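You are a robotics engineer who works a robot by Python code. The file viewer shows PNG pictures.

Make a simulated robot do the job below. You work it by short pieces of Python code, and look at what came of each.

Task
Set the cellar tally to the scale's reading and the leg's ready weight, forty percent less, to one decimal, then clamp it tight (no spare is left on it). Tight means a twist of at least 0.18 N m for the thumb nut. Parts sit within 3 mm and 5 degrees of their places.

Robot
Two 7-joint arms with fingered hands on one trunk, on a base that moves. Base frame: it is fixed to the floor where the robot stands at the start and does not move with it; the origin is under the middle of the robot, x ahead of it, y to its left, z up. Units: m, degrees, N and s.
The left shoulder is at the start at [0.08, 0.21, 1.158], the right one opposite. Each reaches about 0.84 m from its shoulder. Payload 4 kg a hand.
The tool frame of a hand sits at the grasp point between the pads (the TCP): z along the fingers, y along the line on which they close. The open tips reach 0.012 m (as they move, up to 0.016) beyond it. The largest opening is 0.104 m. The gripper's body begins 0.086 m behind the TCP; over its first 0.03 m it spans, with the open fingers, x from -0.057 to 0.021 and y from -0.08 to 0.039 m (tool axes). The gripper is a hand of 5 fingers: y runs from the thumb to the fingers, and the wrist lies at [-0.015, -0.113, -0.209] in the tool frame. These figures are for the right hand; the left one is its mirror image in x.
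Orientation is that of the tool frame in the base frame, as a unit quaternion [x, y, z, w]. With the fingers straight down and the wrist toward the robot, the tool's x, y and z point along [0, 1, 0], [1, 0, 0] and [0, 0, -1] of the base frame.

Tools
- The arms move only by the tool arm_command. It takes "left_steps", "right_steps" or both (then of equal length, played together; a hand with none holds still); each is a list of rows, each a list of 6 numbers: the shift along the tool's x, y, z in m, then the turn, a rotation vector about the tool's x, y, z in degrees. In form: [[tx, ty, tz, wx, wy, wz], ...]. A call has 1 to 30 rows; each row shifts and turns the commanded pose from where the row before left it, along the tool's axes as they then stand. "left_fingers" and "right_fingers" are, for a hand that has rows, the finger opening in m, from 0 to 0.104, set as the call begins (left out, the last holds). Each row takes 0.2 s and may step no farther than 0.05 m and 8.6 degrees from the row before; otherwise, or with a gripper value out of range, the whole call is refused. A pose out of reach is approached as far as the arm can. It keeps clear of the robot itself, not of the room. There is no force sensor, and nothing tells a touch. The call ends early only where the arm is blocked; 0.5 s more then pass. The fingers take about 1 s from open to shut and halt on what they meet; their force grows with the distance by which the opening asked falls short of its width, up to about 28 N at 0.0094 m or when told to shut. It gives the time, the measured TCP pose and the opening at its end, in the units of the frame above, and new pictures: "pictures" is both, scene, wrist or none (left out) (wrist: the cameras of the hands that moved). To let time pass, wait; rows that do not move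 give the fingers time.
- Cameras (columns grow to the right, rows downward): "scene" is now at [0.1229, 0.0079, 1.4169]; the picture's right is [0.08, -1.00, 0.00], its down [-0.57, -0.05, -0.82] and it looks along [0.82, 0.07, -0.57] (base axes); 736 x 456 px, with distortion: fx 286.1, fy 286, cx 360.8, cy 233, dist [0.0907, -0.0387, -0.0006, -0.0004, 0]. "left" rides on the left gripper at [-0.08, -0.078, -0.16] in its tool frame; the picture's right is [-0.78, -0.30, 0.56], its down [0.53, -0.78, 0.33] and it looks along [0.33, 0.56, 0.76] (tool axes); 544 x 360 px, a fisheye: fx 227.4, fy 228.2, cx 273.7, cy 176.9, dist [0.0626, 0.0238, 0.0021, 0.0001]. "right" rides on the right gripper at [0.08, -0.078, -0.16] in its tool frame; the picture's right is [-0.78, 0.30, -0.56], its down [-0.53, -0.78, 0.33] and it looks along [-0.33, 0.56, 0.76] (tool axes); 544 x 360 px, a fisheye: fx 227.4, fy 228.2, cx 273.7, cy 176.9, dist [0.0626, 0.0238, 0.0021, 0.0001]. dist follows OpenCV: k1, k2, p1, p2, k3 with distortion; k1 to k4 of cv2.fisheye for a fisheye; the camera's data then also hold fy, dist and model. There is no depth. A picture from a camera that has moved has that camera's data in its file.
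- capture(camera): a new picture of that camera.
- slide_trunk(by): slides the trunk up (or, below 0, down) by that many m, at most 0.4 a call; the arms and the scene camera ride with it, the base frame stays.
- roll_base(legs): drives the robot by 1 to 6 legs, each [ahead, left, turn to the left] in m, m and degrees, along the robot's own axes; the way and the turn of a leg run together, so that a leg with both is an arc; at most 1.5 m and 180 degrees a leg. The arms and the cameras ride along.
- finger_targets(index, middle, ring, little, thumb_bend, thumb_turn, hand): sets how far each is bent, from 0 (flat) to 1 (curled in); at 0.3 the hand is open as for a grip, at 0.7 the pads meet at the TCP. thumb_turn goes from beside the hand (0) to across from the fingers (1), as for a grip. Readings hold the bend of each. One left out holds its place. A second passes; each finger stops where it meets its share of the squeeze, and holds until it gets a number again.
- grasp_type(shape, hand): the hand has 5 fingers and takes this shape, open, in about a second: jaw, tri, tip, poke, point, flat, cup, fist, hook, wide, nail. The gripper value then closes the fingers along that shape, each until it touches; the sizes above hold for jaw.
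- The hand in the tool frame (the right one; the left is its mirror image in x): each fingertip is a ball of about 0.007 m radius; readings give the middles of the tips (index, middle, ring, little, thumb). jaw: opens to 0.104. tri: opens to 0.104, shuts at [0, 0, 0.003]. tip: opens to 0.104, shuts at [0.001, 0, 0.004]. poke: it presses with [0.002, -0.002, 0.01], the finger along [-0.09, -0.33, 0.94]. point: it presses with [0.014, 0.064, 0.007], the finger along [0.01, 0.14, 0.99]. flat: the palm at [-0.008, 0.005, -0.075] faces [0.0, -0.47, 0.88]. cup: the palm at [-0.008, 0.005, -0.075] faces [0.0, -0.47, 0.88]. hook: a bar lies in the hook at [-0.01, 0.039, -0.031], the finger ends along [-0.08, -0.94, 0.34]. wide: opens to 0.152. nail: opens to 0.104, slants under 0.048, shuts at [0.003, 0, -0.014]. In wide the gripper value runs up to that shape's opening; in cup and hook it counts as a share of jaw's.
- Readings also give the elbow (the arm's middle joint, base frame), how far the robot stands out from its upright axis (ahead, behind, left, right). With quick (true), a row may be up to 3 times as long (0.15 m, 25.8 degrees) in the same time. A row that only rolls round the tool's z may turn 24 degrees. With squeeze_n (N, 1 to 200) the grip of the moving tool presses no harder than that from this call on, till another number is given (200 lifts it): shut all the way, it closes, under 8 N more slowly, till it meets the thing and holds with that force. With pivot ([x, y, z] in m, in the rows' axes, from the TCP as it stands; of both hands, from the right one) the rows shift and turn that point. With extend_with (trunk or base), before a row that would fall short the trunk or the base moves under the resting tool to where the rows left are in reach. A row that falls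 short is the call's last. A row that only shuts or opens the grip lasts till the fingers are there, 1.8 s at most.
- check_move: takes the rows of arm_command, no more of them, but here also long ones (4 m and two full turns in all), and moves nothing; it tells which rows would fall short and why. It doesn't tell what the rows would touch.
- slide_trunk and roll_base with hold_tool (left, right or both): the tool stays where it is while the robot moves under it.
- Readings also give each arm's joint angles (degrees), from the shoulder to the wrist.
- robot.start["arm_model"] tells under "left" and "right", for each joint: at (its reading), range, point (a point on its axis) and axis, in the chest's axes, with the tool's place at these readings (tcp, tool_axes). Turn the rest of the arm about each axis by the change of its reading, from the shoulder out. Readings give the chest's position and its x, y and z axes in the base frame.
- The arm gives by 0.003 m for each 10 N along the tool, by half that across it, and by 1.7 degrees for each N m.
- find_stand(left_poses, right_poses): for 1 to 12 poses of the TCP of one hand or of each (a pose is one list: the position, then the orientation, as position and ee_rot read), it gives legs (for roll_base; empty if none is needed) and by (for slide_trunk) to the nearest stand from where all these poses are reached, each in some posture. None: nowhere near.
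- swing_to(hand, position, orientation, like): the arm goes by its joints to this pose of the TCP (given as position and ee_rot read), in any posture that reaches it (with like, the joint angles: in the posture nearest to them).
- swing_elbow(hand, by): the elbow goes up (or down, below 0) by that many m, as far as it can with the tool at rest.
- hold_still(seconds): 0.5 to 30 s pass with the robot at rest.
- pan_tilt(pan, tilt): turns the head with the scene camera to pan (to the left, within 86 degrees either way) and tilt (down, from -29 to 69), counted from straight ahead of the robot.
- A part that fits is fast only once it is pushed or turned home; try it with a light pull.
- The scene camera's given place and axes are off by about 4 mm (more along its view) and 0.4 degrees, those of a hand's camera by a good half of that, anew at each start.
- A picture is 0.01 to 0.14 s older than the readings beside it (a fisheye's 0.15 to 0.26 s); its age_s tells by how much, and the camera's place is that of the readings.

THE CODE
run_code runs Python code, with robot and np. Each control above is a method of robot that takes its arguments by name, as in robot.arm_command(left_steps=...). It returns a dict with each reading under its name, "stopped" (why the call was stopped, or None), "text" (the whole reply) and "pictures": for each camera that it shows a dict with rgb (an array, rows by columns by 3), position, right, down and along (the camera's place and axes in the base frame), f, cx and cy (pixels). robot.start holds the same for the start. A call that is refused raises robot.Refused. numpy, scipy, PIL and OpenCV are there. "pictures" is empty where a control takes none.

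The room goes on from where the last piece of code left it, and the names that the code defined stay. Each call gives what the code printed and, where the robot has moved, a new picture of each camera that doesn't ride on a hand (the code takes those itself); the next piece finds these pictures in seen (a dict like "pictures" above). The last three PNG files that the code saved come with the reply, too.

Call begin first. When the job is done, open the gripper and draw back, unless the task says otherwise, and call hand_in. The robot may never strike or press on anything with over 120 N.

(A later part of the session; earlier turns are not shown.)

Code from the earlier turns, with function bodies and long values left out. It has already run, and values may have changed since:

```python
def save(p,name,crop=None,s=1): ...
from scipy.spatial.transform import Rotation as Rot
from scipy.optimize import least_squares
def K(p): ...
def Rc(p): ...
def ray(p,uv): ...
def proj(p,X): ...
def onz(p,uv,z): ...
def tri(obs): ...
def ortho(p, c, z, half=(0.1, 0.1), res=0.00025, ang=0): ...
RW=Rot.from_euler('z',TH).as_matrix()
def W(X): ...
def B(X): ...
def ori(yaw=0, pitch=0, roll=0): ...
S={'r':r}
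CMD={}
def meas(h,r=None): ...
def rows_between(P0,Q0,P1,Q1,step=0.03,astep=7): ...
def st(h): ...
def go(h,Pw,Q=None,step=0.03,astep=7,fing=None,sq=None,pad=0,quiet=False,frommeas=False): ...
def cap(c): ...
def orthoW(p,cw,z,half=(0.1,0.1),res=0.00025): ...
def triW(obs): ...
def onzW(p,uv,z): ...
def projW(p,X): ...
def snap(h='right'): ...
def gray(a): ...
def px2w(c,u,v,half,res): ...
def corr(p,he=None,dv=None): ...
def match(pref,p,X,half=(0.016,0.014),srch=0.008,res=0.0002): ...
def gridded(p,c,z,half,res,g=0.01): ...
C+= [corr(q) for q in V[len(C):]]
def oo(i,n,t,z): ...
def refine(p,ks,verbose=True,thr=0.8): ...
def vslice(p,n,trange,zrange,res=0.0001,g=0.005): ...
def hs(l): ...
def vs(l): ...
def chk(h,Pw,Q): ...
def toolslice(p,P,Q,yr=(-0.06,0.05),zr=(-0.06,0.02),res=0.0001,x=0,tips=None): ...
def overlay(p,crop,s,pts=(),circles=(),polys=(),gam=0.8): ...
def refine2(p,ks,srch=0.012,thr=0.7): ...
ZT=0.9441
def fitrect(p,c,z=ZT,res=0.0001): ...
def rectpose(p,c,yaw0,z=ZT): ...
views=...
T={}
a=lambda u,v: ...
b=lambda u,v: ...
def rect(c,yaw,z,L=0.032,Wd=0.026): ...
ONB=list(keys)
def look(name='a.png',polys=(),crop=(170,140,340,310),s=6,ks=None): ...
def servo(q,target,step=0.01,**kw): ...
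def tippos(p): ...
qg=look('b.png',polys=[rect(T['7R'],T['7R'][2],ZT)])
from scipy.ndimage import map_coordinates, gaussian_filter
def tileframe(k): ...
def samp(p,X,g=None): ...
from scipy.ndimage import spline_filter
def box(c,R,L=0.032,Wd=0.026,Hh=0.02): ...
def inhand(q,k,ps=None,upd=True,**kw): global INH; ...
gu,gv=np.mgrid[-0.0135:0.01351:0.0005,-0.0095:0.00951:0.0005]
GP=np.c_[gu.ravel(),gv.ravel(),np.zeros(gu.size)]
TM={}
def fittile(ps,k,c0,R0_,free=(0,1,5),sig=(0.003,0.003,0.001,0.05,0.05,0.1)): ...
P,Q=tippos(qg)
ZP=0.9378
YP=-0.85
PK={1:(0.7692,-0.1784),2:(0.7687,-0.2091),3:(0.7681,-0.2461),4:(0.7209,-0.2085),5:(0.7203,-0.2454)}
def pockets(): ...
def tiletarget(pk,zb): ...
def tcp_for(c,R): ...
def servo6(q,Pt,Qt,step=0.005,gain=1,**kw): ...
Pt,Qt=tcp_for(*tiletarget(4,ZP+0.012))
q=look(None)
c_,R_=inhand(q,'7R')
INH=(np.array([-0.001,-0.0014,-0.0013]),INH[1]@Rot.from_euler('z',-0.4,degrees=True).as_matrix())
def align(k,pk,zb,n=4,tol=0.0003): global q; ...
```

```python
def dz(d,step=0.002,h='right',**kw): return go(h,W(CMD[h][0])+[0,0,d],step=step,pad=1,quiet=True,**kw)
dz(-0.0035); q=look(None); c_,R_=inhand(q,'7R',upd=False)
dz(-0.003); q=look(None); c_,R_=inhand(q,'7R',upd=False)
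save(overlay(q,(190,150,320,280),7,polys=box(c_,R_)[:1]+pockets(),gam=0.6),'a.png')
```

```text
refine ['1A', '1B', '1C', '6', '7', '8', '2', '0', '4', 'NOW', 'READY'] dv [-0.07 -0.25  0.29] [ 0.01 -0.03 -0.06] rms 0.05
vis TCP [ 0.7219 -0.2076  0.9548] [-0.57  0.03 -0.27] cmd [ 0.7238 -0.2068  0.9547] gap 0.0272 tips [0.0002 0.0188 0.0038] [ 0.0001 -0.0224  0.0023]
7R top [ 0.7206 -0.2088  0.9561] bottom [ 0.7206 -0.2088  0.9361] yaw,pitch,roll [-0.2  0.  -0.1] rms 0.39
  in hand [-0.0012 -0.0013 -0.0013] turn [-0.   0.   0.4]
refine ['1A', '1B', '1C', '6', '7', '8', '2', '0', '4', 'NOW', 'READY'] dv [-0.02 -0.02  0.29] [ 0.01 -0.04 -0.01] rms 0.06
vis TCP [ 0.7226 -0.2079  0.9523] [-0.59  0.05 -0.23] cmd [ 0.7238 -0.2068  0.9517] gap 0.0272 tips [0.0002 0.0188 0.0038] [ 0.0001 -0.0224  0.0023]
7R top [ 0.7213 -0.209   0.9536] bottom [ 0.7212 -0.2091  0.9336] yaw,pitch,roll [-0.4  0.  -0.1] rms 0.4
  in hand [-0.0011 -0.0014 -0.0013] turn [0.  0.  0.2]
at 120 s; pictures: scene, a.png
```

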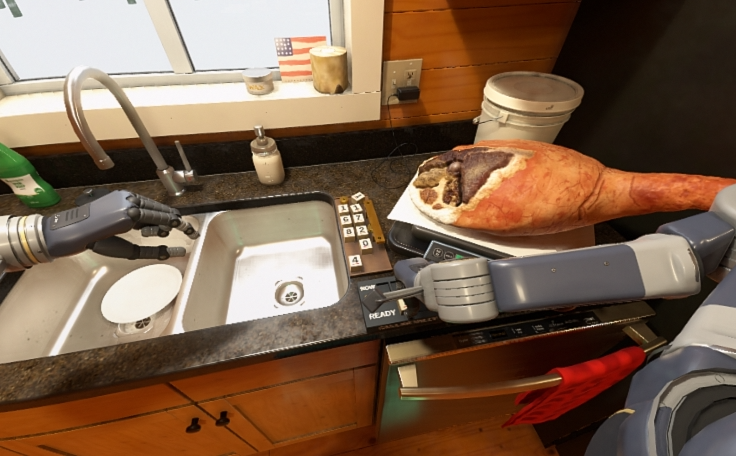

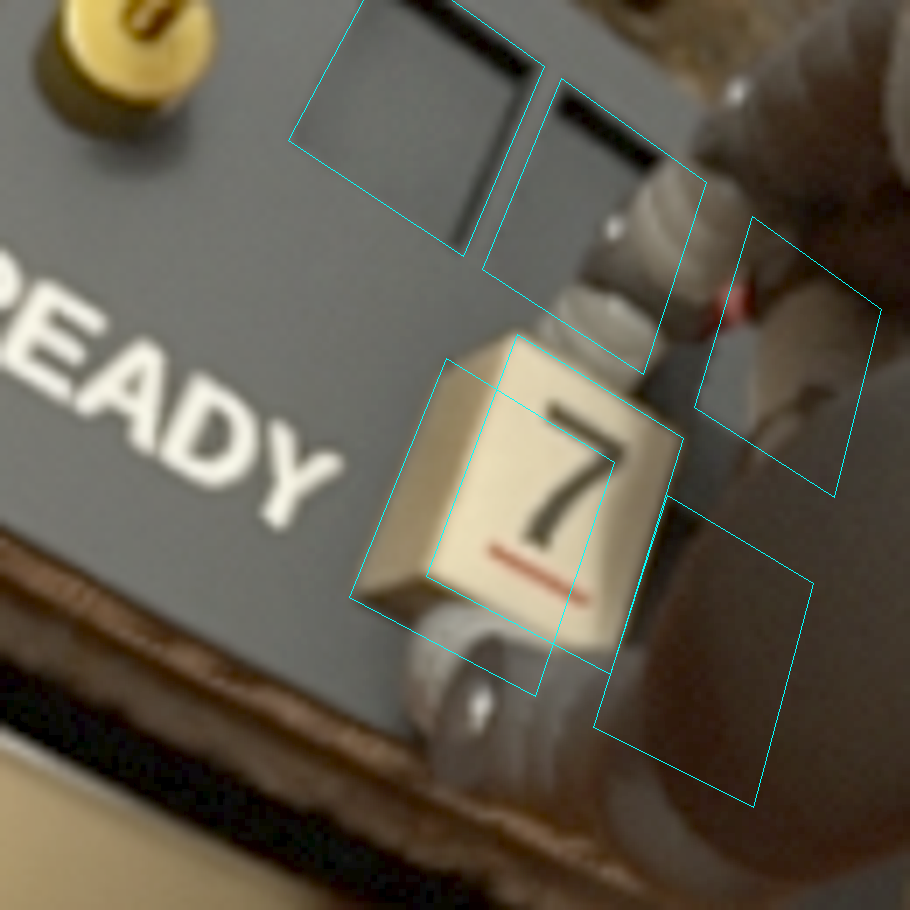

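```python
go('right',W(CMD['right'][0])+[-0.0002,0.0003,-0.0012],pad=1,quiet=True)
go('right',None,fing=0.037,pad=3)
q=look(None); c_,R_=fittile(q,'7R',*tiletarget(4,0.931),free=(0,1,2,5))
dz(0.04,step=0.008)
q=look(None); c_,R_=fittile(q,'7R',*tiletarget(4,0.931),free=(0,1,2,5))
save(overlay(q,(150,150,320,300),6,polys=box(c_,R_)[:1]+pockets(),gam=0.6),'a.png')
qa=q
```

```text
right t 122.3 W [ 0.7221 -0.2062  0.951 ] yaw/.. [-0.6  0.1 -0.2] gap 0.0377 J [53.0, 92.0, -106.6, 130.3, 42.1, -72.4, 89.5] stopped None
refine ['1A', '1B', '1C', '6', '7', '8', '2', '0', '4', 'NOW', 'READY'] dv [-1.82 -0.96 -0.42] [-0.    0.   -0.06] rms 0.05
vis TCP [ 0.7219 -0.2073  0.9506] [-0.56 -0.01 -0.18] cmd [ 0.7236 -0.2065  0.9505] gap 0.0377 tips [-0.0001  0.0266  0.0041] [-0.0008 -0.027   0.0031]
7R top [ 0.72   -0.2079  0.9524] bottom [ 0.72   -0.2079  0.9324] yaw,pitch,roll [-0.9  0.   0. ] rms 0.42
refine ['1A', '1B', '1C', '6', '7', '8', '2', '0', '4', 'NOW', 'READY'] dv [ 0.07 -0.78  1.05] [ 0.01 -0.05 -0.02] rms 0.05
vis TCP [ 0.7218 -0.2077  0.9915] [-0.58  0.02 -0.21] cmd [ 0.7236 -0.2065  0.9905] gap 0.0377 tips [-0.0001  0.0266  0.0041] [-0.0008 -0.027   0.0031]
7R top [ 0.7207 -0.2087  0.9506] bottom [ 0.7207 -0.2087  0.9306] yaw,pitch,roll [-1.3  0.   0. ] rms 0.45
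at 125 s; pictures: scene, a.png
```

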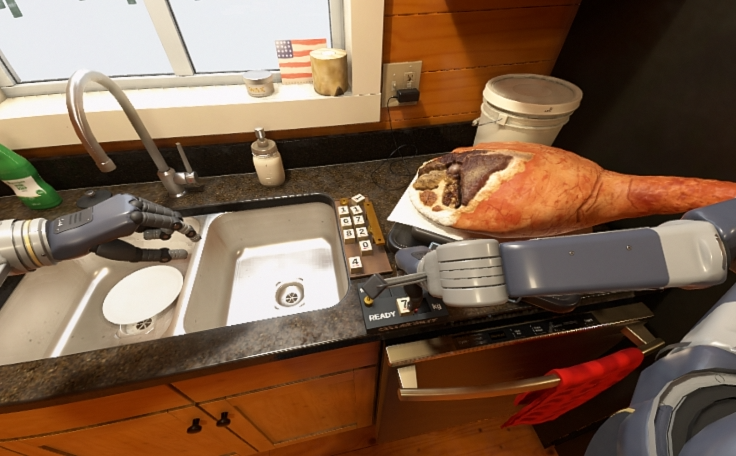

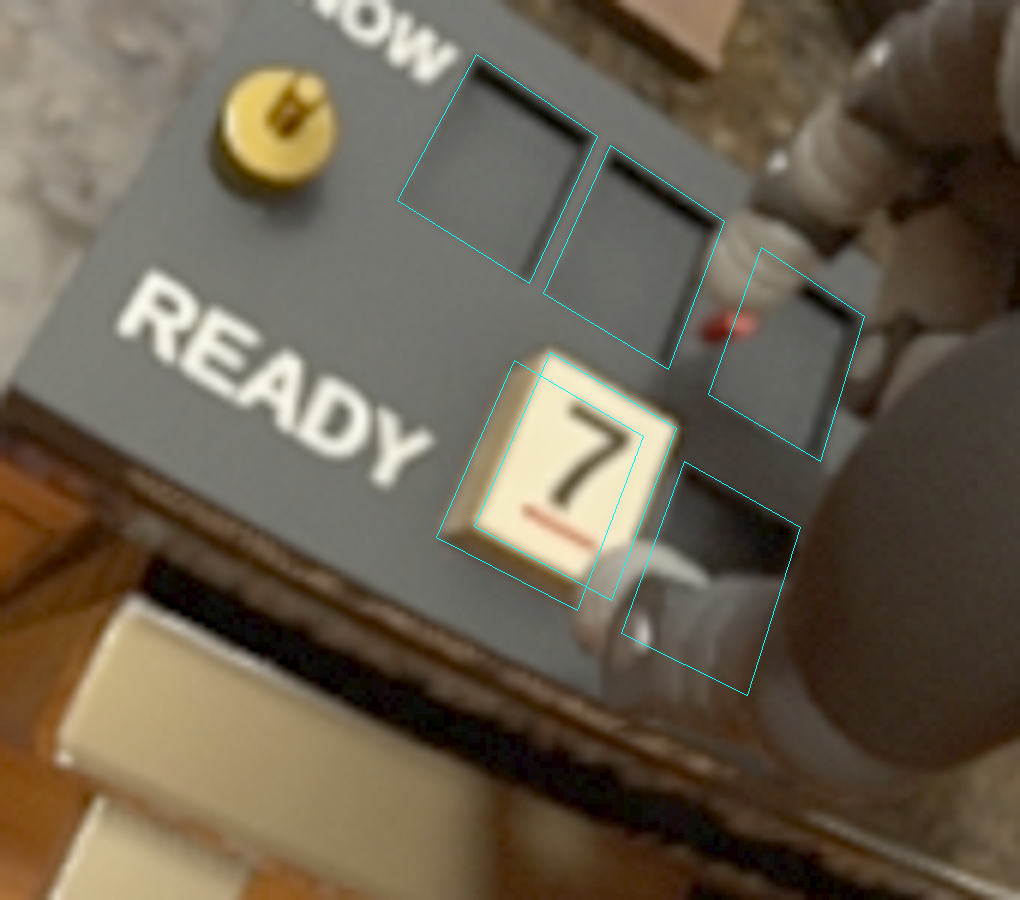

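```python
def goto_vis(target,Qt,n=3,tol=0.0005,step=0.005):
    global q
    for i in range(n):
        P,Q=tippos(q); e=np.array(target)-W(P)
        if np.abs(e[:2]).max()<tol and abs(e[2])<0.0008: break
        servo6(q,B(target),Qt,step=step); q=look(None)
def show(polys=(),name='a.png',crop=(170,140,340,310),s=6,circ=True):
    P,Q=tippos(q)
    save(overlay(q,crop,s,circles=[(P+Q@q['tips'][0],0.0073),(P+Q@q['tips'][4],0.0085)] if circ else (),polys=polys,gam=0.65),name)
def trects(ks): return [rect(T[k],T[k][2],ZT) for k in ks]
go('right',[0.80,-0.17,1.01],ori(-2),quiet=True)
go('right',[0.9445,-0.1346,0.99],ori(-2),pad=1,quiet=True)
go('right',[0.9445,-0.1346,0.966],ori(-2),step=0.01,pad=1)
q=look(None)
goto_vis([0.9445,-0.1346,0.957],ori(-2))
show(trects(['8','6','2']))
```

```text
right t 129.2 W [ 0.9426 -0.1358  0.9678] yaw/.. [-1.8  0.2 -0.3] gap 0.0377 J [23.6, 92.0, -98.4, 77.6, 60.0, -63.6, 65.6] stopped None
refine ['1A', '8', '4'] dv [ 0.21 -0.49  0.38] [ 0.   -0.03 -0.05] rms 0.08
vis TCP [ 0.9441 -0.1361  0.9668] [-1.75  0.25 -0.31] cmd [ 0.9445 -0.1346  0.966 ] gap 0.0377 tips [-0.0001  0.0266  0.0041] [-0.0008 -0.027   0.0031]
refine ['1A', '8', '4'] dv [ 0.7  -0.85 -0.02] [ 0.   -0.02 -0.06] rms 0.08
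vis TCP [ 0.9439 -0.134   0.9571] [-2.24 -0.33  0.01] cmd [ 0.9449 -0.1331  0.9562] gap 0.0377 tips [-0.0001  0.0266  0.0041] [-0.0008 -0.027   0.0031]
refine ['1A', '8', '4'] dv [ 0.27 -0.89 -1.01] [-0.  0. -0.] rms 0.04
vis TCP [ 0.9444 -0.1345  0.957 ] [-1.99  0.14  0.05] cmd [ 0.9455 -0.1337  0.9562] gap 0.0377 tips [-0.0001  0.0266  0.0041] [-0.0008 -0.027   0.0031]
at 132 s; pictures: scene, a.png
```

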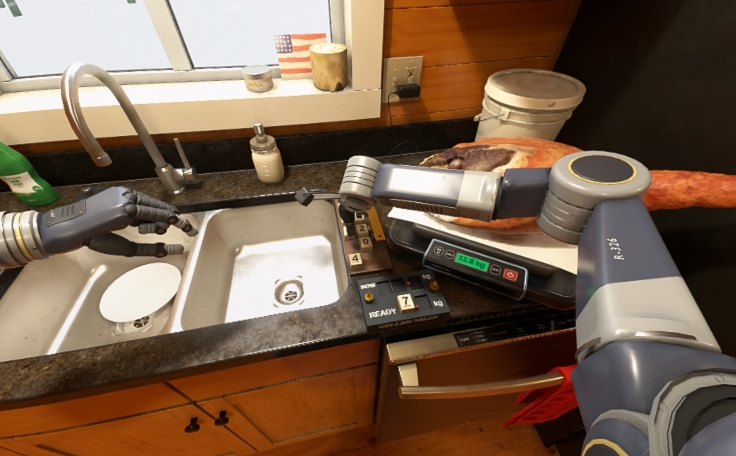

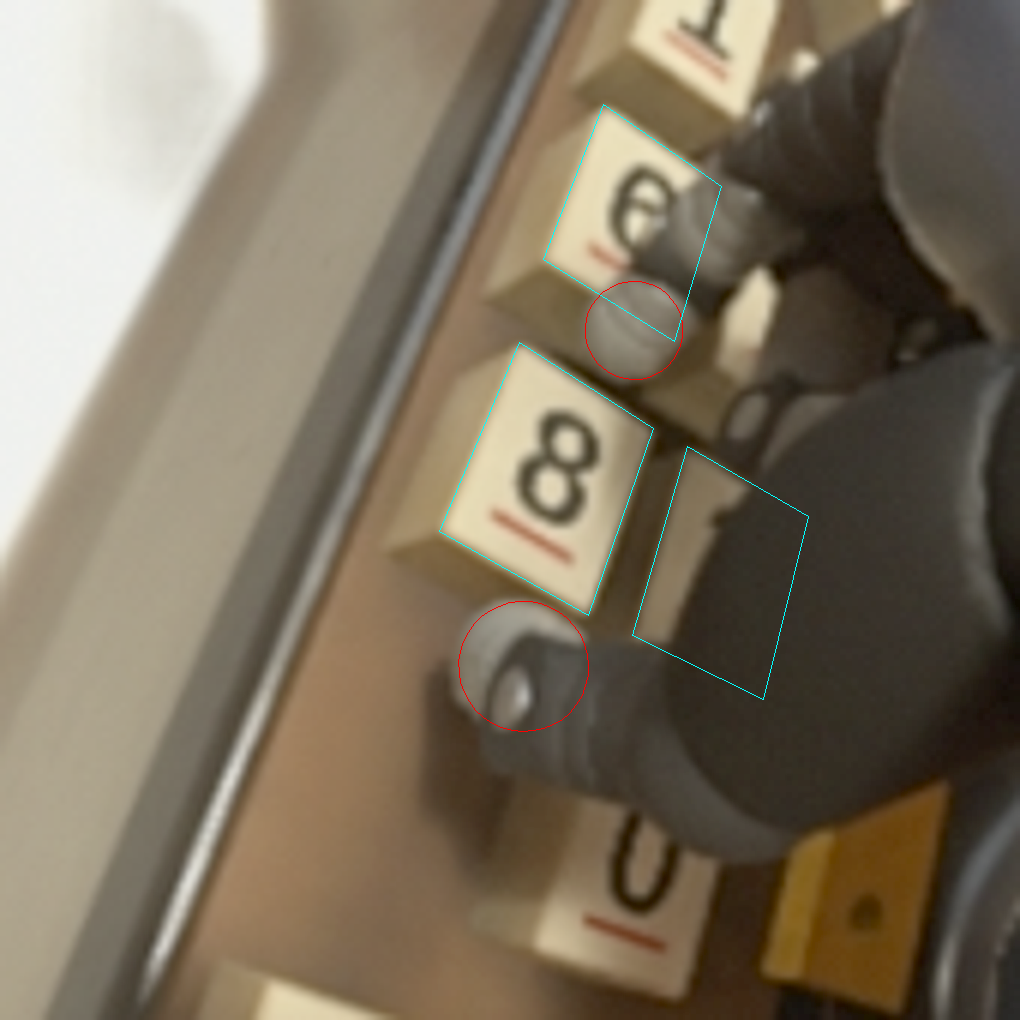

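```python
def dw(d,step=0.002,h='right',**kw): return go(h,W(CMD[h][0])+np.array(d),step=step,pad=1,quiet=True,**kw)
ONB.remove('8')
dw([0,0,-0.008],step=0.004)
dw([-0.003,0,-0.0054])
q=look(None); c_,R_=fittile(q,'8',*tileframe('8'))
show(trects(['6','2'])+box(c_,R_)[:1])
```

```text
refine ['1A', '4'] dv [-0.77 -1.1  -0.76] [-0.    0.01 -0.  ] rms 0.03
vis TCP [ 0.9415 -0.1348  0.9432] [-1.94  0.11  0.1 ] cmd [ 0.9425 -0.1337  0.9428] gap 0.0377 tips [-0.0001  0.0266  0.0041] [-0.0008 -0.027   0.0031]
8 top [ 0.9443 -0.1344  0.9441] bottom [ 0.9443 -0.1344  0.9241] yaw,pitch,roll [-2.5  0.   0. ] rms 0.33
at 135 s; pictures: scene, a.png
```

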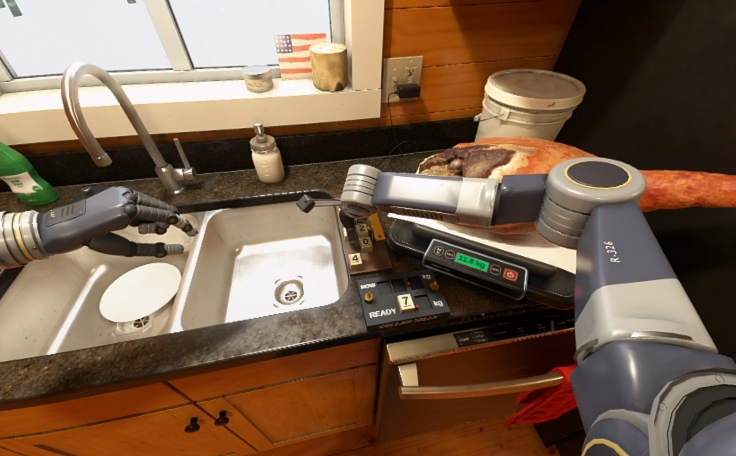

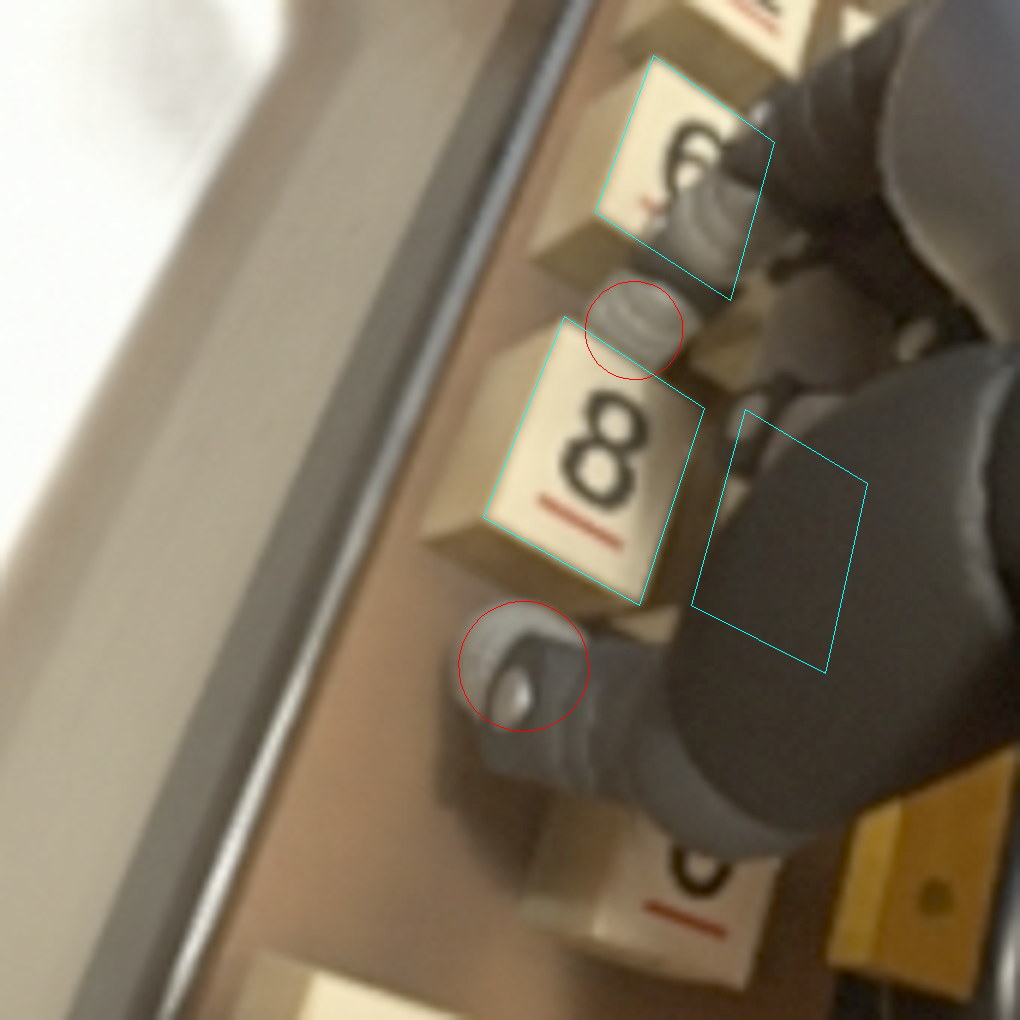

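```python
def grab(k,c0,R0_):
    global q,INH,c_,R_
    go('right',None,fing=0.0,sq=6,pad=2,quiet=True)
    q=look(None); c_,R_=fittile(q,k,c0,R0_)
    P,Q=tippos(q); INH=(Q.T@(c_-P),Q.T@R_); print('INH',INH[0])
    show(box(c_,R_),'a.png',crop=(190,150,320,280),s=5,circ=False)
def lift(k,d=0.03):
    global q,c_,R_
    dz(d,step=0.006); q=look(None); c_,R_=inhand(q,k,upd=False)
    show(box(c_,R_),'b.png',crop=(190,150,320,280),s=5,circ=False)
grab('8',c_-B([0.003,0,0]),R_); lift('8')
```

```text
refine ['1A', '4'] dv [-0.72 -1.03 -0.73] [-0.    0.01 -0.  ] rms 0.03
vis TCP [ 0.9416 -0.1347  0.9433] [-1.94  0.1   0.1 ] cmd [ 0.9425 -0.1337  0.9428] gap 0.0283 tips [-0.0003  0.0191  0.0043] [ 0.0003 -0.0238  0.0029]
8 top [ 0.94   -0.1341  0.9441] bottom [ 0.94   -0.1341  0.9241] yaw,pitch,roll [-1.5  0.   0. ] rms 0.34
INH [ 0.0005 -0.0016 -0.0008]
refine ['1A', '6', '4'] dv [-0.6  -0.38  0.6 ] [ 0.   -0.02 -0.05] rms 0.06
vis TCP [ 0.9424 -0.1345  0.9734] [-1.93  0.12  0.03] cmd [ 0.9425 -0.1337  0.9728] gap 0.0 tips [0.0017 0.0042 0.0041] [ 0.0001 -0.0078  0.0044]
8 top [ 0.9379 -0.1302  0.9742] bottom [ 0.9379 -0.1303  0.9542] yaw,pitch,roll [-2.8  0.  -0.1] rms 1.31
  in hand [ 0.0041 -0.0046 -0.0008] turn [-0.  -0.  -1.3]
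at 140 s; pictures: scene, a.png, b.png
```

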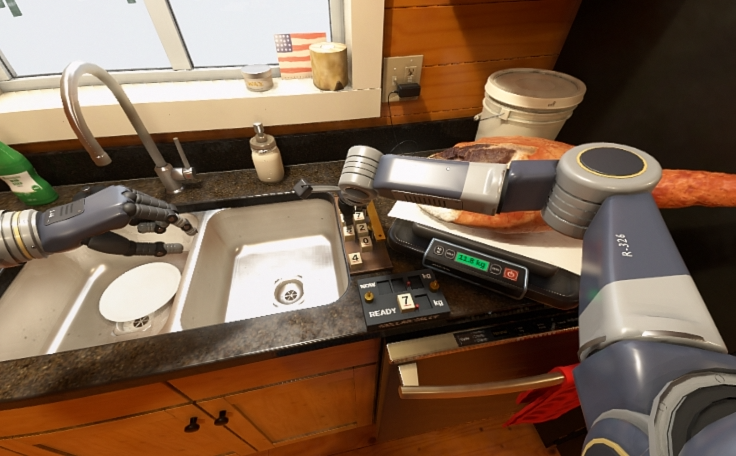

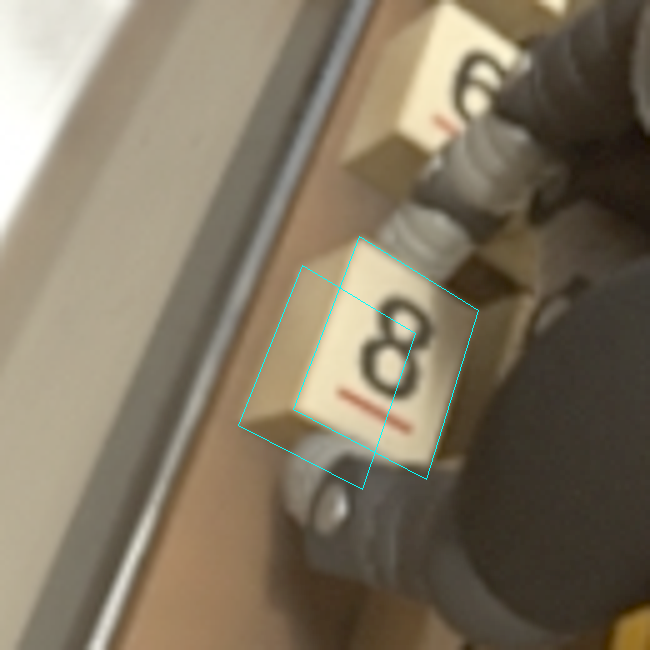

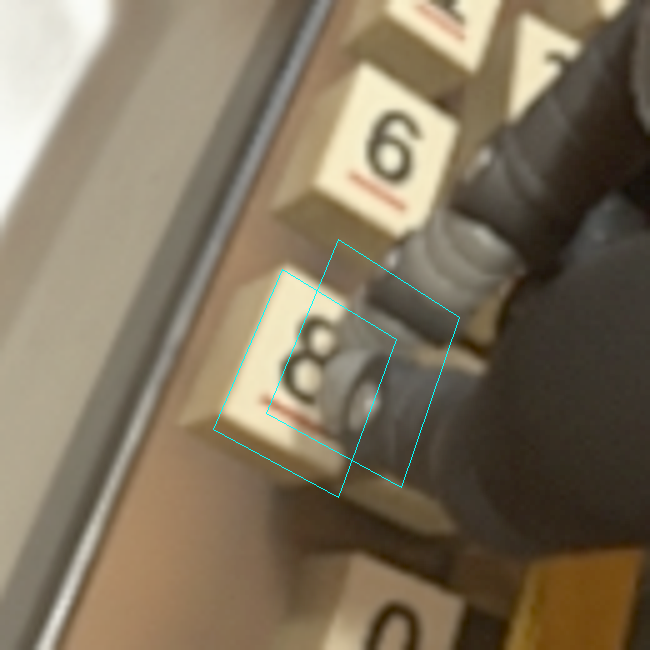

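```python
go('right',None,fing=0.04,pad=3,quiet=True)
q=look(None); c_,R_=fittile(q,'8',B([0.940,-0.134,ZT]),tileframe('8')[1])
show(trects(['6','2'])+box(c_,R_)[:1])
```

```text
refine ['1A', '4'] dv [-0.58 -0.31  0.63] [ 0.   -0.01 -0.04] rms 0.08
vis TCP [ 0.9424 -0.1344  0.9734] [-1.92  0.12  0.03] cmd [ 0.9425 -0.1337  0.9728] gap 0.0402 tips [0.     0.0274 0.0043] [ 0.0007 -0.0282  0.0034]
8 top [ 0.9443 -0.1337  0.9441] bottom [ 0.9443 -0.1337  0.9241] yaw,pitch,roll [-2.  0.  0.] rms 0.18
at 142 s; pictures: scene, a.png
```

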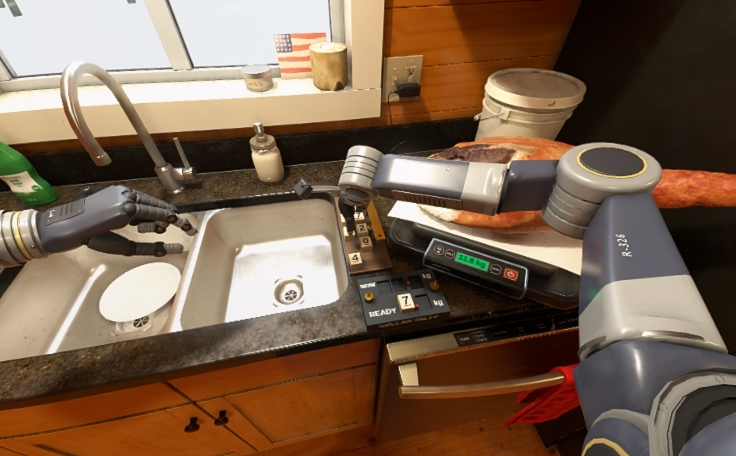

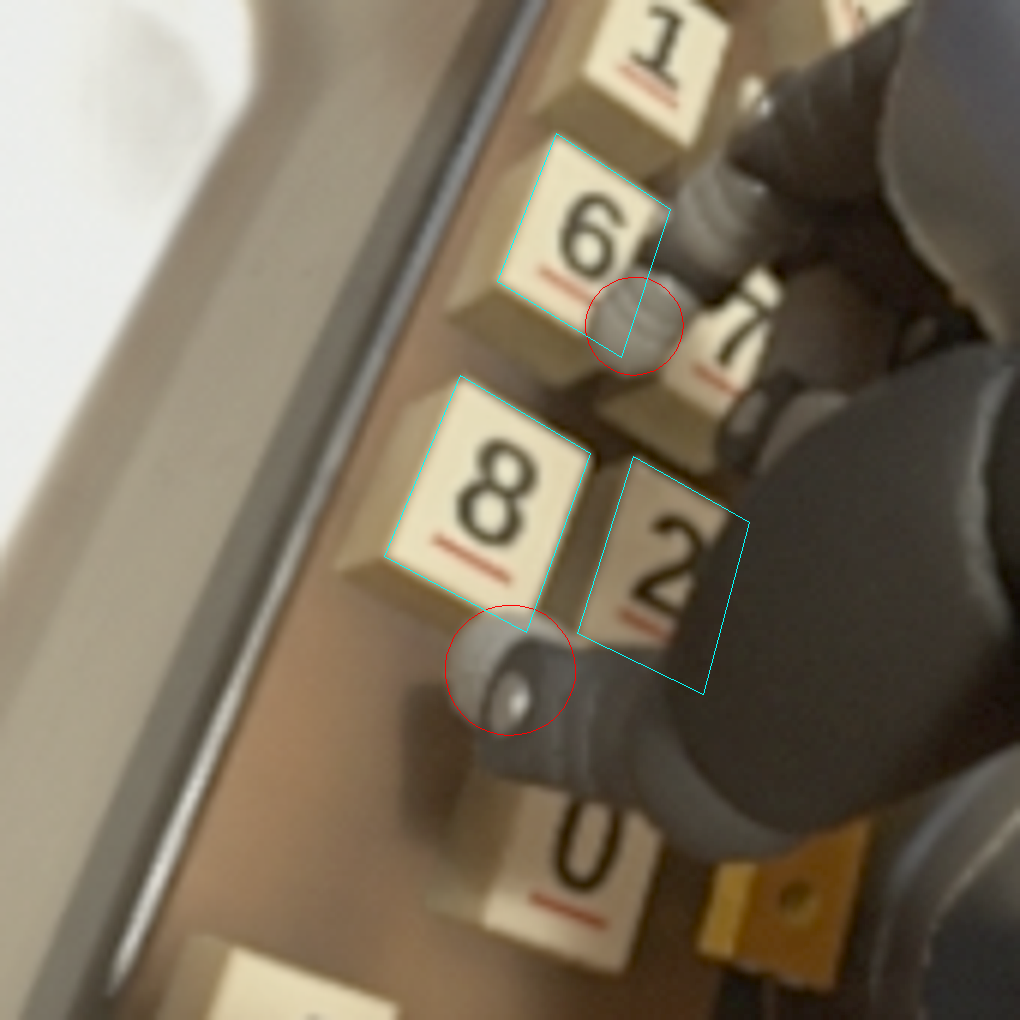

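```python
goto_vis([0.9425,-0.134,0.957],ori(-2))
dw([0,0,-0.008],step=0.004)
dw([-0.003,0,-0.0087])
q=look(None); c_,R_=fittile(q,'8',c_,R_)
grab('8',c_-B([0.003,0,0]),R_)
dz(0.004,step=0.001); q=look(None); inhand(q,'8',upd=False); c_,R_=inhand(q,'8',upd=False,free=(0,1,2,5))
show(box(c_,R_),'b.png',crop=(190,150,320,280),s=5,circ=True)
```

```text
refine ['1A', '4'] dv [0.8  0.35 0.56] [ 0.   -0.02 -0.02] rms 0.04
vis TCP [ 0.9419 -0.1344  0.9564] [-1.94  0.09  0.07] cmd [ 0.9427 -0.1333  0.9564] gap 0.0402 tips [0.     0.0274 0.0043] [ 0.0007 -0.0282  0.0034]
refine ['1A', '4'] dv [0.85 0.33 0.65] [ 0.   -0.02 -0.01] rms 0.04
vis TCP [ 0.942  -0.1344  0.9566] [-1.93  0.07  0.06] cmd [ 0.9433 -0.1329  0.9569] gap 0.0402 tips [0.     0.0274 0.0043] [ 0.0007 -0.0282  0.0034]
refine ['1A', '4'] dv [ 1.17 -1.04  0.91] [ 0.   -0.01 -0.  ] rms 0.02
vis TCP [ 0.9433 -0.1337  0.9582] [-2.48 -0.25 -0.04] cmd [ 0.9438 -0.1325  0.9573] gap 0.0402 tips [0.     0.0274 0.0043] [ 0.0007 -0.0282  0.0034]
refine ['1A', '4'] dv [ 1.76 -0.32  1.03] [ 0.01 -0.03 -0.04] rms 0.09
vis TCP [ 0.9404 -0.1337  0.9415] [-2.43 -0.23 -0.01] cmd [ 0.9408 -0.1325  0.9406] gap 0.0407 tips [0.     0.0274 0.0043] [ 0.0007 -0.0282  0.0034]
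8 top [ 0.9441 -0.1338  0.9441] bottom [ 0.9441 -0.1338  0.9241] yaw,pitch,roll [-2.1  0.   0. ] rms 0.3
refine ['1A', '4'] dv [ 1.77 -0.26  0.92] [ 0.01 -0.03 -0.05] rms 0.09
vis TCP [ 0.9404 -0.1338  0.9415] [-2.44 -0.23 -0.01] cmd [ 0.9408 -0.1325  0.9406] gap 0.0289 tips [0.0002 0.0227 0.0029] [-0.0004 -0.0204  0.0034]
8 top [ 0.9409 -0.1334  0.9441] bottom [ 0.9409 -0.1334  0.9241] yaw,pitch,roll [-2.9  0.   0. ] rms 0.36
INH [ 0.0004  0.0004 -0.0026]
refine ['1A', '4'] dv [ 0.18 -0.41  0.67] [ 0.   -0.01 -0.02] rms 0.05
vis TCP [ 0.9402 -0.1335  0.945 ] [-2.38 -0.41 -0.08] cmd [ 0.9408 -0.1325  0.9446] gap 0.0289 tips [0.0002 0.0227 0.0029] [-0.0004 -0.0204  0.0034]
8 top [ 0.9406 -0.1331  0.9476] bottom [ 0.9407 -0.1331  0.9276] yaw,pitch,roll [-3.1 -0.2 -0.1] rms 0.36
  in hand [ 0.0004  0.0004 -0.0026] turn [ 0.  -0.  -0.3]
8 top [ 0.9402 -0.1326  0.9485] bottom [ 0.9403 -0.1326  0.9285] yaw,pitch,roll [-3.1 -0.2 -0.1] rms 0.36
  in hand [ 0.0009 -0.     -0.0035] turn [ 0.   0.  -0.3]
at 153 s; pictures: scene, a.png, b.png
```

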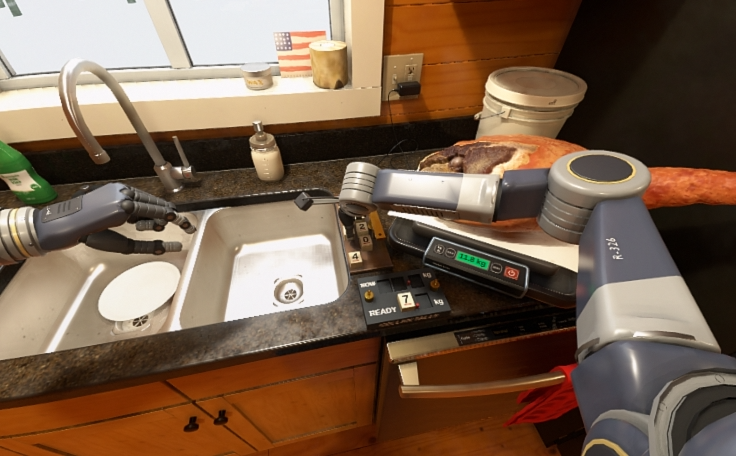

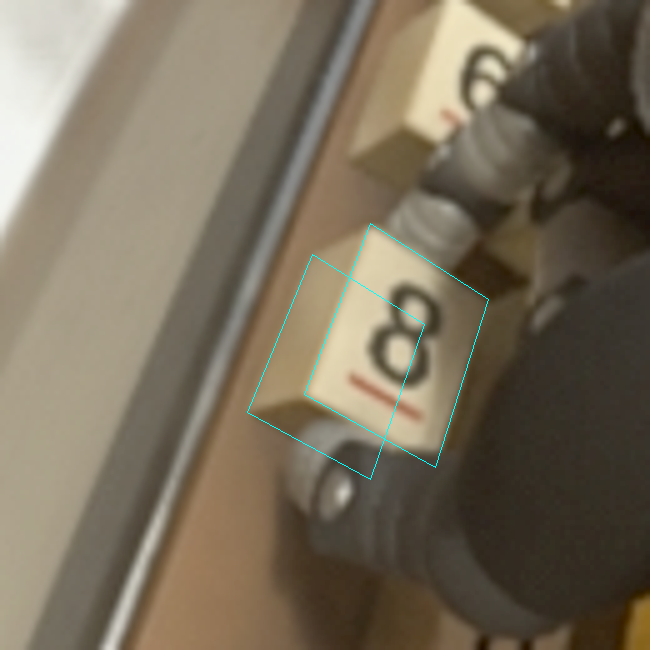

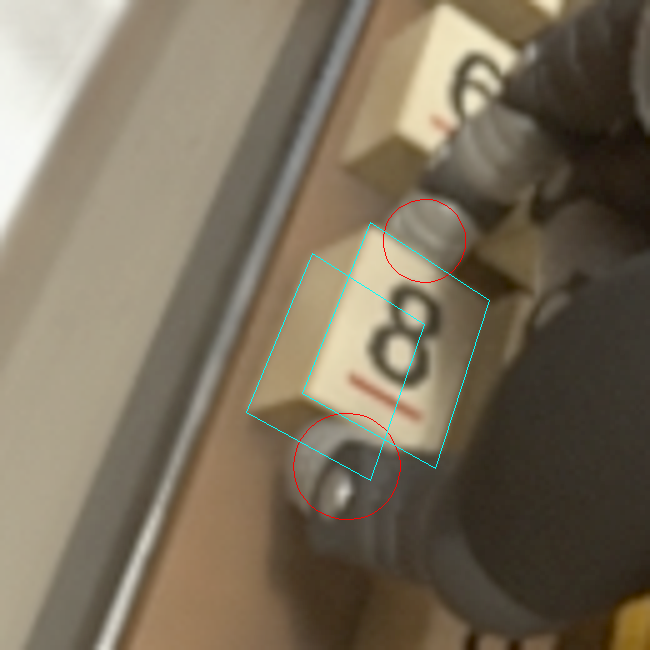

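```python
def carry(k,pk):
    global q,c_,R_
    P=W(CMD['right'][0]); go('right',[P[0],P[1],1.0],step=0.008,quiet=True)
    if S['r']['right_finger_gap']<0.015: print('LOST'); return
    Pt,Qt=tcp_for(*tiletarget(pk,ZP+0.042))
    go('right',W(Pt)+[0,0,0.003],Qt,step=0.02,astep=6,pad=1)
    if S['r']['right_finger_gap']<0.015: print('LOST'); return
    Pt,Qt=tcp_for(*tiletarget(pk,ZP+0.019))
    go('right',W(Pt),Qt,step=0.008,pad=1)
    q=look(None); c_,R_=inhand(q,k,upd=False)
    show(box(c_,R_)+pockets(),circ=False)
carry('8',3)
```

```text
right t 157.3 W [ 0.7663 -0.2468  1.0002] yaw/.. [-0.5 -0.1 -0.3] gap 0.0295 J [61.5, 99.3, -94.5, 123.3, 59.6, -66.2, 71.8] stopped None
right t 158.7 W [ 0.765  -0.2475  0.9742] yaw/.. [-0.5 -0.1 -0.3] gap 0.0295 J [60.9, 97.1, -98.6, 123.2, 54.9, -64.8, 73.8] stopped None
refine ['1A', '1B', '1C', '6', '7', '2', '0', '4', 'NOW', 'READY', 'kg2'] dv [ 0.17  0.43 -0.03] [ 0.01 -0.04  0.  ] rms 0.06
vis TCP [ 0.7661 -0.2477  0.9749] [-0.48 -0.05 -0.38] cmd [ 0.7677 -0.2465  0.9742] gap 0.0295 tips [0.0002 0.0227 0.0029] [-0.0004 -0.0204  0.0034]
8 top [ 0.7668 -0.2475  0.9775] bottom [ 0.7668 -0.2477  0.9575] yaw,pitch,roll [-0.1  0.2 -0.4] rms 0.34
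  in hand [ 0.0002  0.0007 -0.0026] turn [-0.   0.   0.8]
at 159 s; pictures: scene, a.png
```

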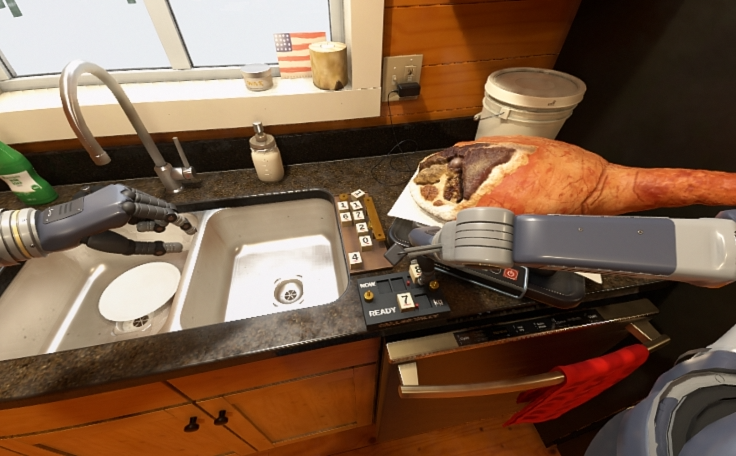

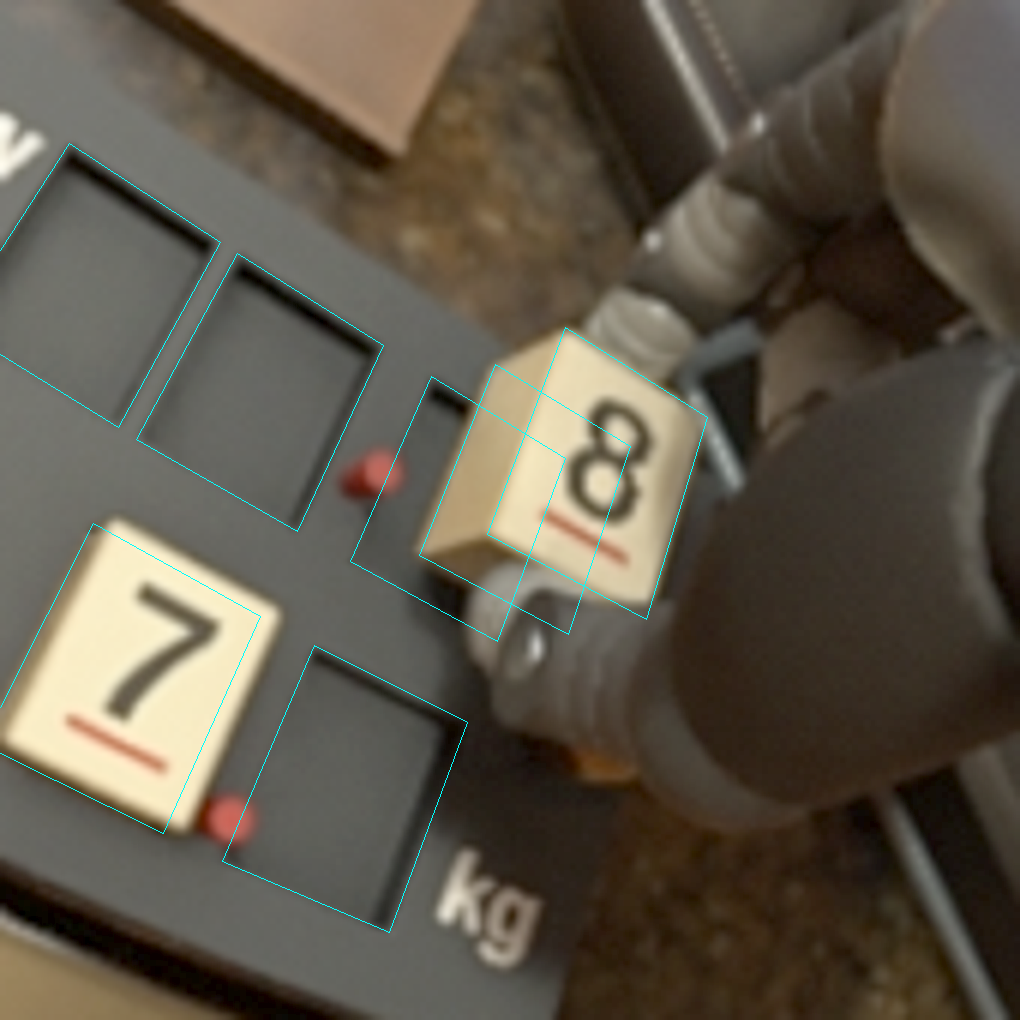

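```python
inhand(q,'8')
align('8',3,ZP+0.012,n=1); align('8',3,ZP+0.0025)
```

```text
8 top [ 0.7668 -0.2475  0.9775] bottom [ 0.7668 -0.2477  0.9575] yaw,pitch,roll [-0.1  0.2 -0.4] rms 0.34
  in hand [ 0.0002  0.0007 -0.0026] turn [-0.   0.   0.8]
err mm [ 1.29  1.47 -7.71] [ 0.4  -0.09 -0.75]
refine ['1A', '1B', '1C', '6', '7', '2', '0', '4', 'NOW', 'READY', 'kg2'] dv [-0.39 -0.54 -0.27] [-0.    0.01 -0.03] rms 0.05
vis TCP [ 0.7678 -0.2459  0.9672] [-0.97 -0.6   0.03] cmd [ 0.769  -0.245   0.9665] gap 0.0295 tips [0.0002 0.0227 0.0029] [-0.0004 -0.0204  0.0034]
8 top [ 0.7685 -0.2458  0.9698] bottom [ 0.7686 -0.2457  0.9498] yaw,pitch,roll [-0.6 -0.4  0. ] rms 0.32
  in hand [ 0.0002  0.0007 -0.0026] turn [-0.  0.  0.]
err mm [-0.4  -0.34 -9.51] [-0.13  0.35 -0.25]
refine ['1A', '1B', '1C', '6', '7', '2', '0', '4', 'NOW', 'READY', 'kg2'] dv [ 0.25 -0.52 -0.15] [ 0.03 -0.13 -0.  ] rms 0.06
vis TCP [ 0.7674 -0.2466  0.9579] [-1.47 -0.01  0.13] cmd [ 0.7686 -0.2454  0.957 ] gap 0.0295 tips [0.0002 0.0227 0.0029] [-0.0004 -0.0204  0.0034]
err mm [-0.01  0.39 -0.19] [-0.08 -0.24  0.24]
refine ['1A', '1B', '1C', '6', '7', '2', '0', '4', 'NOW', 'READY', 'kg2'] dv [ 0.26 -0.47 -0.24] [ 0.03 -0.13  0.  ] rms 0.06
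vis TCP [ 0.7675 -0.2463  0.9573] [-1.46 -0.01  0.13] cmd [ 0.7686 -0.245   0.9568] gap 0.0295 tips [0.0002 0.0227 0.0029] [-0.0004 -0.0204  0.0034]
err mm [-0.08  0.06  0.39] [-0.08 -0.24  0.24]
8 top [ 0.7682 -0.2462  0.9599] bottom [ 0.7681 -0.2461  0.9399] yaw,pitch,roll [-1.1  0.2  0.1] rms 0.33
  in hand [ 0.0002  0.0007 -0.0026] turn [-0.  0.  0.]
at 163 s; pictures: scene, a.png
```

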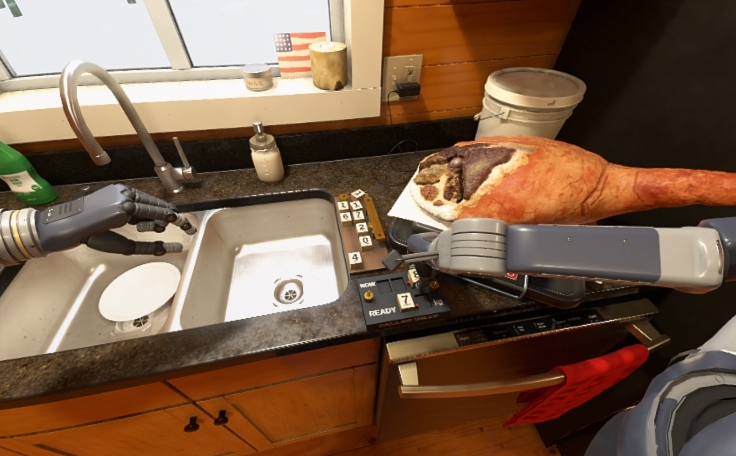

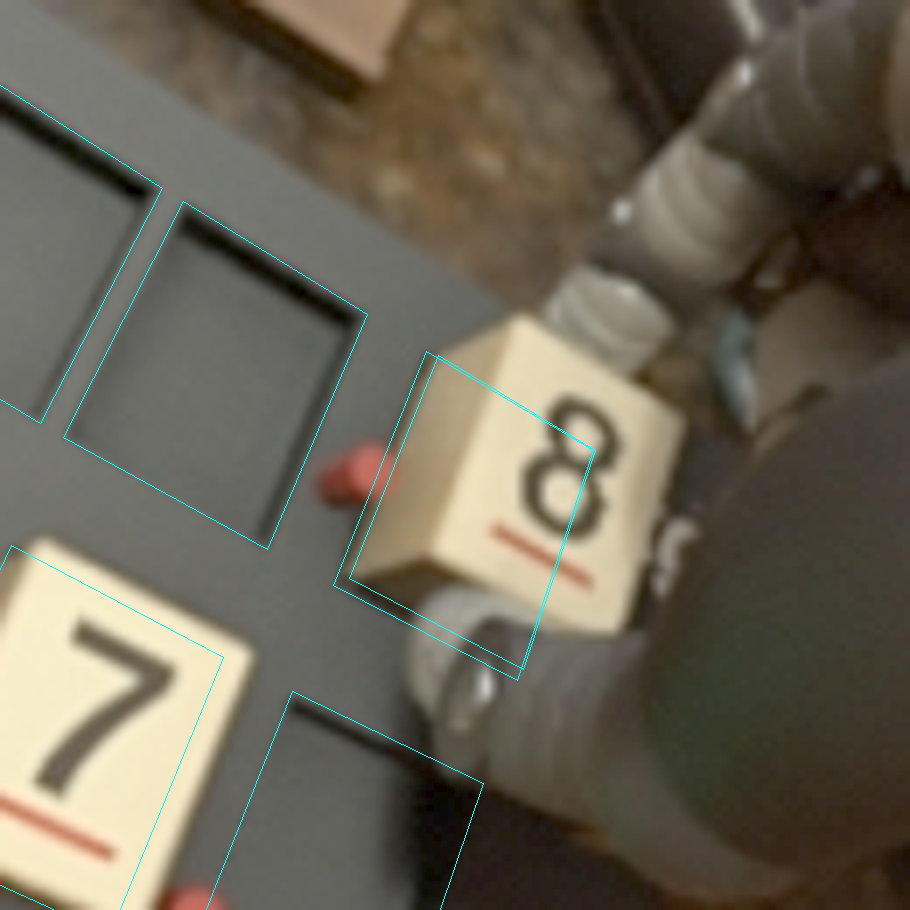

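```python
def insert(k,pk,depth=0.0045,opening=0.037):
    global q,c_,R_
    P,Q=tippos(q); zb=(P+Q@INH[0])[2]-0.02
    d=zb-(ZP-depth)
    for f in (0.55,0.45):
        dz(-d*f,step=0.0015); q=look(None); c_,R_=inhand(q,k,upd=False)
    P,Q=tippos(q); slip=np.linalg.norm(Q.T@(c_-P)-INH[0]); zb=c_[2]-0.02
    show(box(c_,R_)[:1]+pockets(),'a.png',crop=(190,150,320,280),s=6,circ=False)
    print('slip',slip,'depth',ZP-zb)
    if slip>0.0006 or ZP-zb<depth-0.002: print('NOT RELEASED'); return
    release(k,pk,opening)
def release(k,pk,opening):
    global q,c_,R_
    go('right',None,fing=opening,pad=3,quiet=True)
    dz(0.012,step=0.003); dz(0.033,step=0.01)
    q=look(None); c_,R_=fittile(q,k,*tiletarget(pk,0.931),free=(0,1,2,5))
    show(box(c_,R_)[:1]+pockets(),'b.png',crop=(150,150,320,300),circ=False)
insert('8',3)
```

```text
refine ['1A', '1B', '1C', '6', '7', '2', '0', '4', 'NOW', 'READY', 'kg2'] dv [ 0.03 -0.61 -0.61] [ 0.01 -0.02  0.02] rms 0.06
vis TCP [ 0.7675 -0.2455  0.9535] [-1.46 -0.02  0.14] cmd [ 0.7686 -0.245   0.9531] gap 0.0294 tips [-0.0001  0.0225  0.0035] [-0.0004 -0.0204  0.0034]
8 top [ 0.7682 -0.2454  0.9561] bottom [ 0.7682 -0.2454  0.9361] yaw,pitch,roll [-0.6  0.2  0.1] rms 0.34
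  in hand [ 0.0001  0.0007 -0.0026] turn [-0.   0.   0.5]
refine ['1A', '1B', '1C', '6', '7', '2', '0', '4', 'NOW', 'READY', 'kg2'] dv [0.1  0.79 0.08] [ 0.01 -0.    0.  ] rms 0.06
vis TCP [ 0.7676 -0.246   0.9504] [-1.44 -0.05  0.14] cmd [ 0.7686 -0.245   0.9502] gap 0.0292 tips [-0.0001  0.0225  0.0035] [ 0.0007 -0.0209  0.0022]
8 top [ 0.769  -0.2456  0.953 ] bottom [ 0.769  -0.2455  0.933 ] yaw,pitch,roll [-1.   0.2  0.1] rms 0.31
  in hand [ 0.0005  0.0014 -0.0026] turn [-0.   0.   0.1]
slip 0.0008000846879030237 depth 0.004846796658416586
NOT RELEASED
at 165 s; pictures: scene, a.png
```

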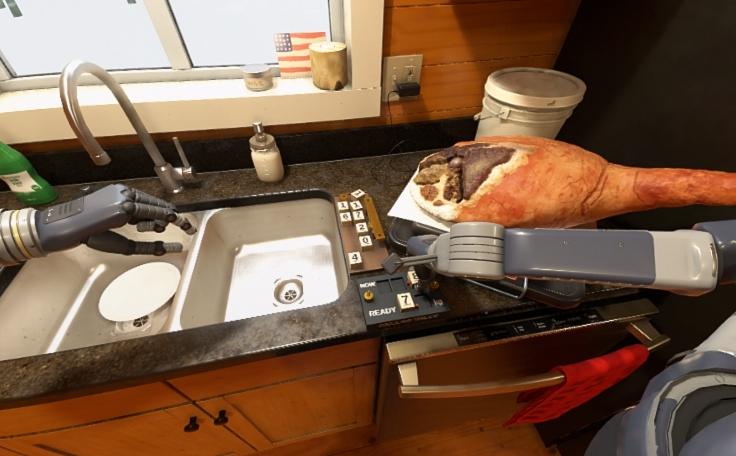

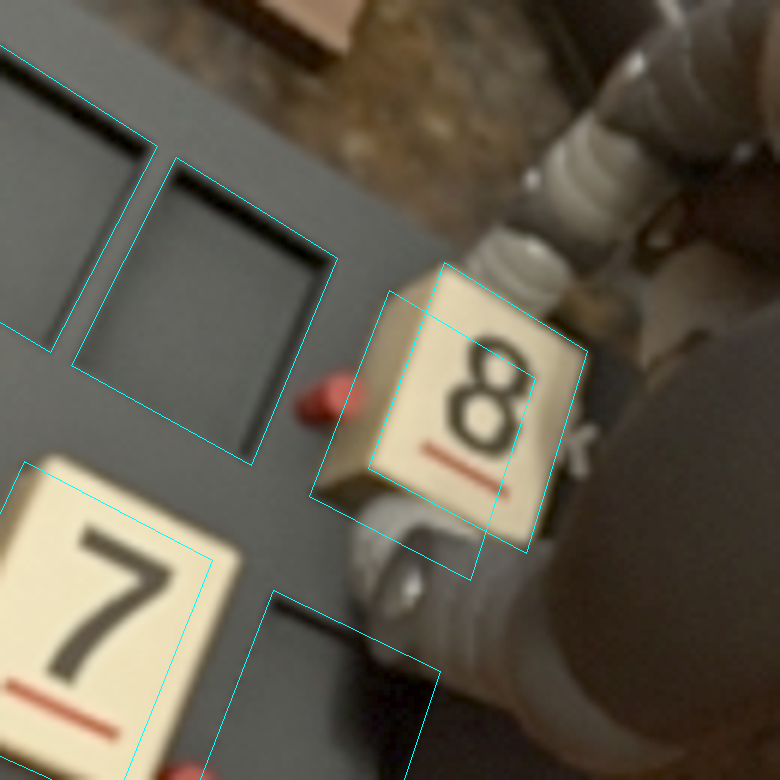

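```python
dz(0.001); release('8',3,0.037)
```

```text
refine ['1A', '1B', '1C', '6', '7', '2', '0', '4', 'NOW', 'READY', 'kg1', 'kg2'] dv [-0.1   0.03 -0.34] [ 0.01 -0.02  0.04] rms 0.09
vis TCP [ 0.7667 -0.2458  0.9964] [-1.46 -0.01  0.05] cmd [ 0.7686 -0.245   0.9962] gap 0.0369 tips [0.0003 0.0264 0.0043] [ 0.     -0.0262  0.0032]
8 top [ 0.7687 -0.2455  0.952 ] bottom [ 0.7687 -0.2455  0.932 ] yaw,pitch,roll [-0.6  0.   0. ] rms 0.19
at 171 s; pictures: scene, b.png
```

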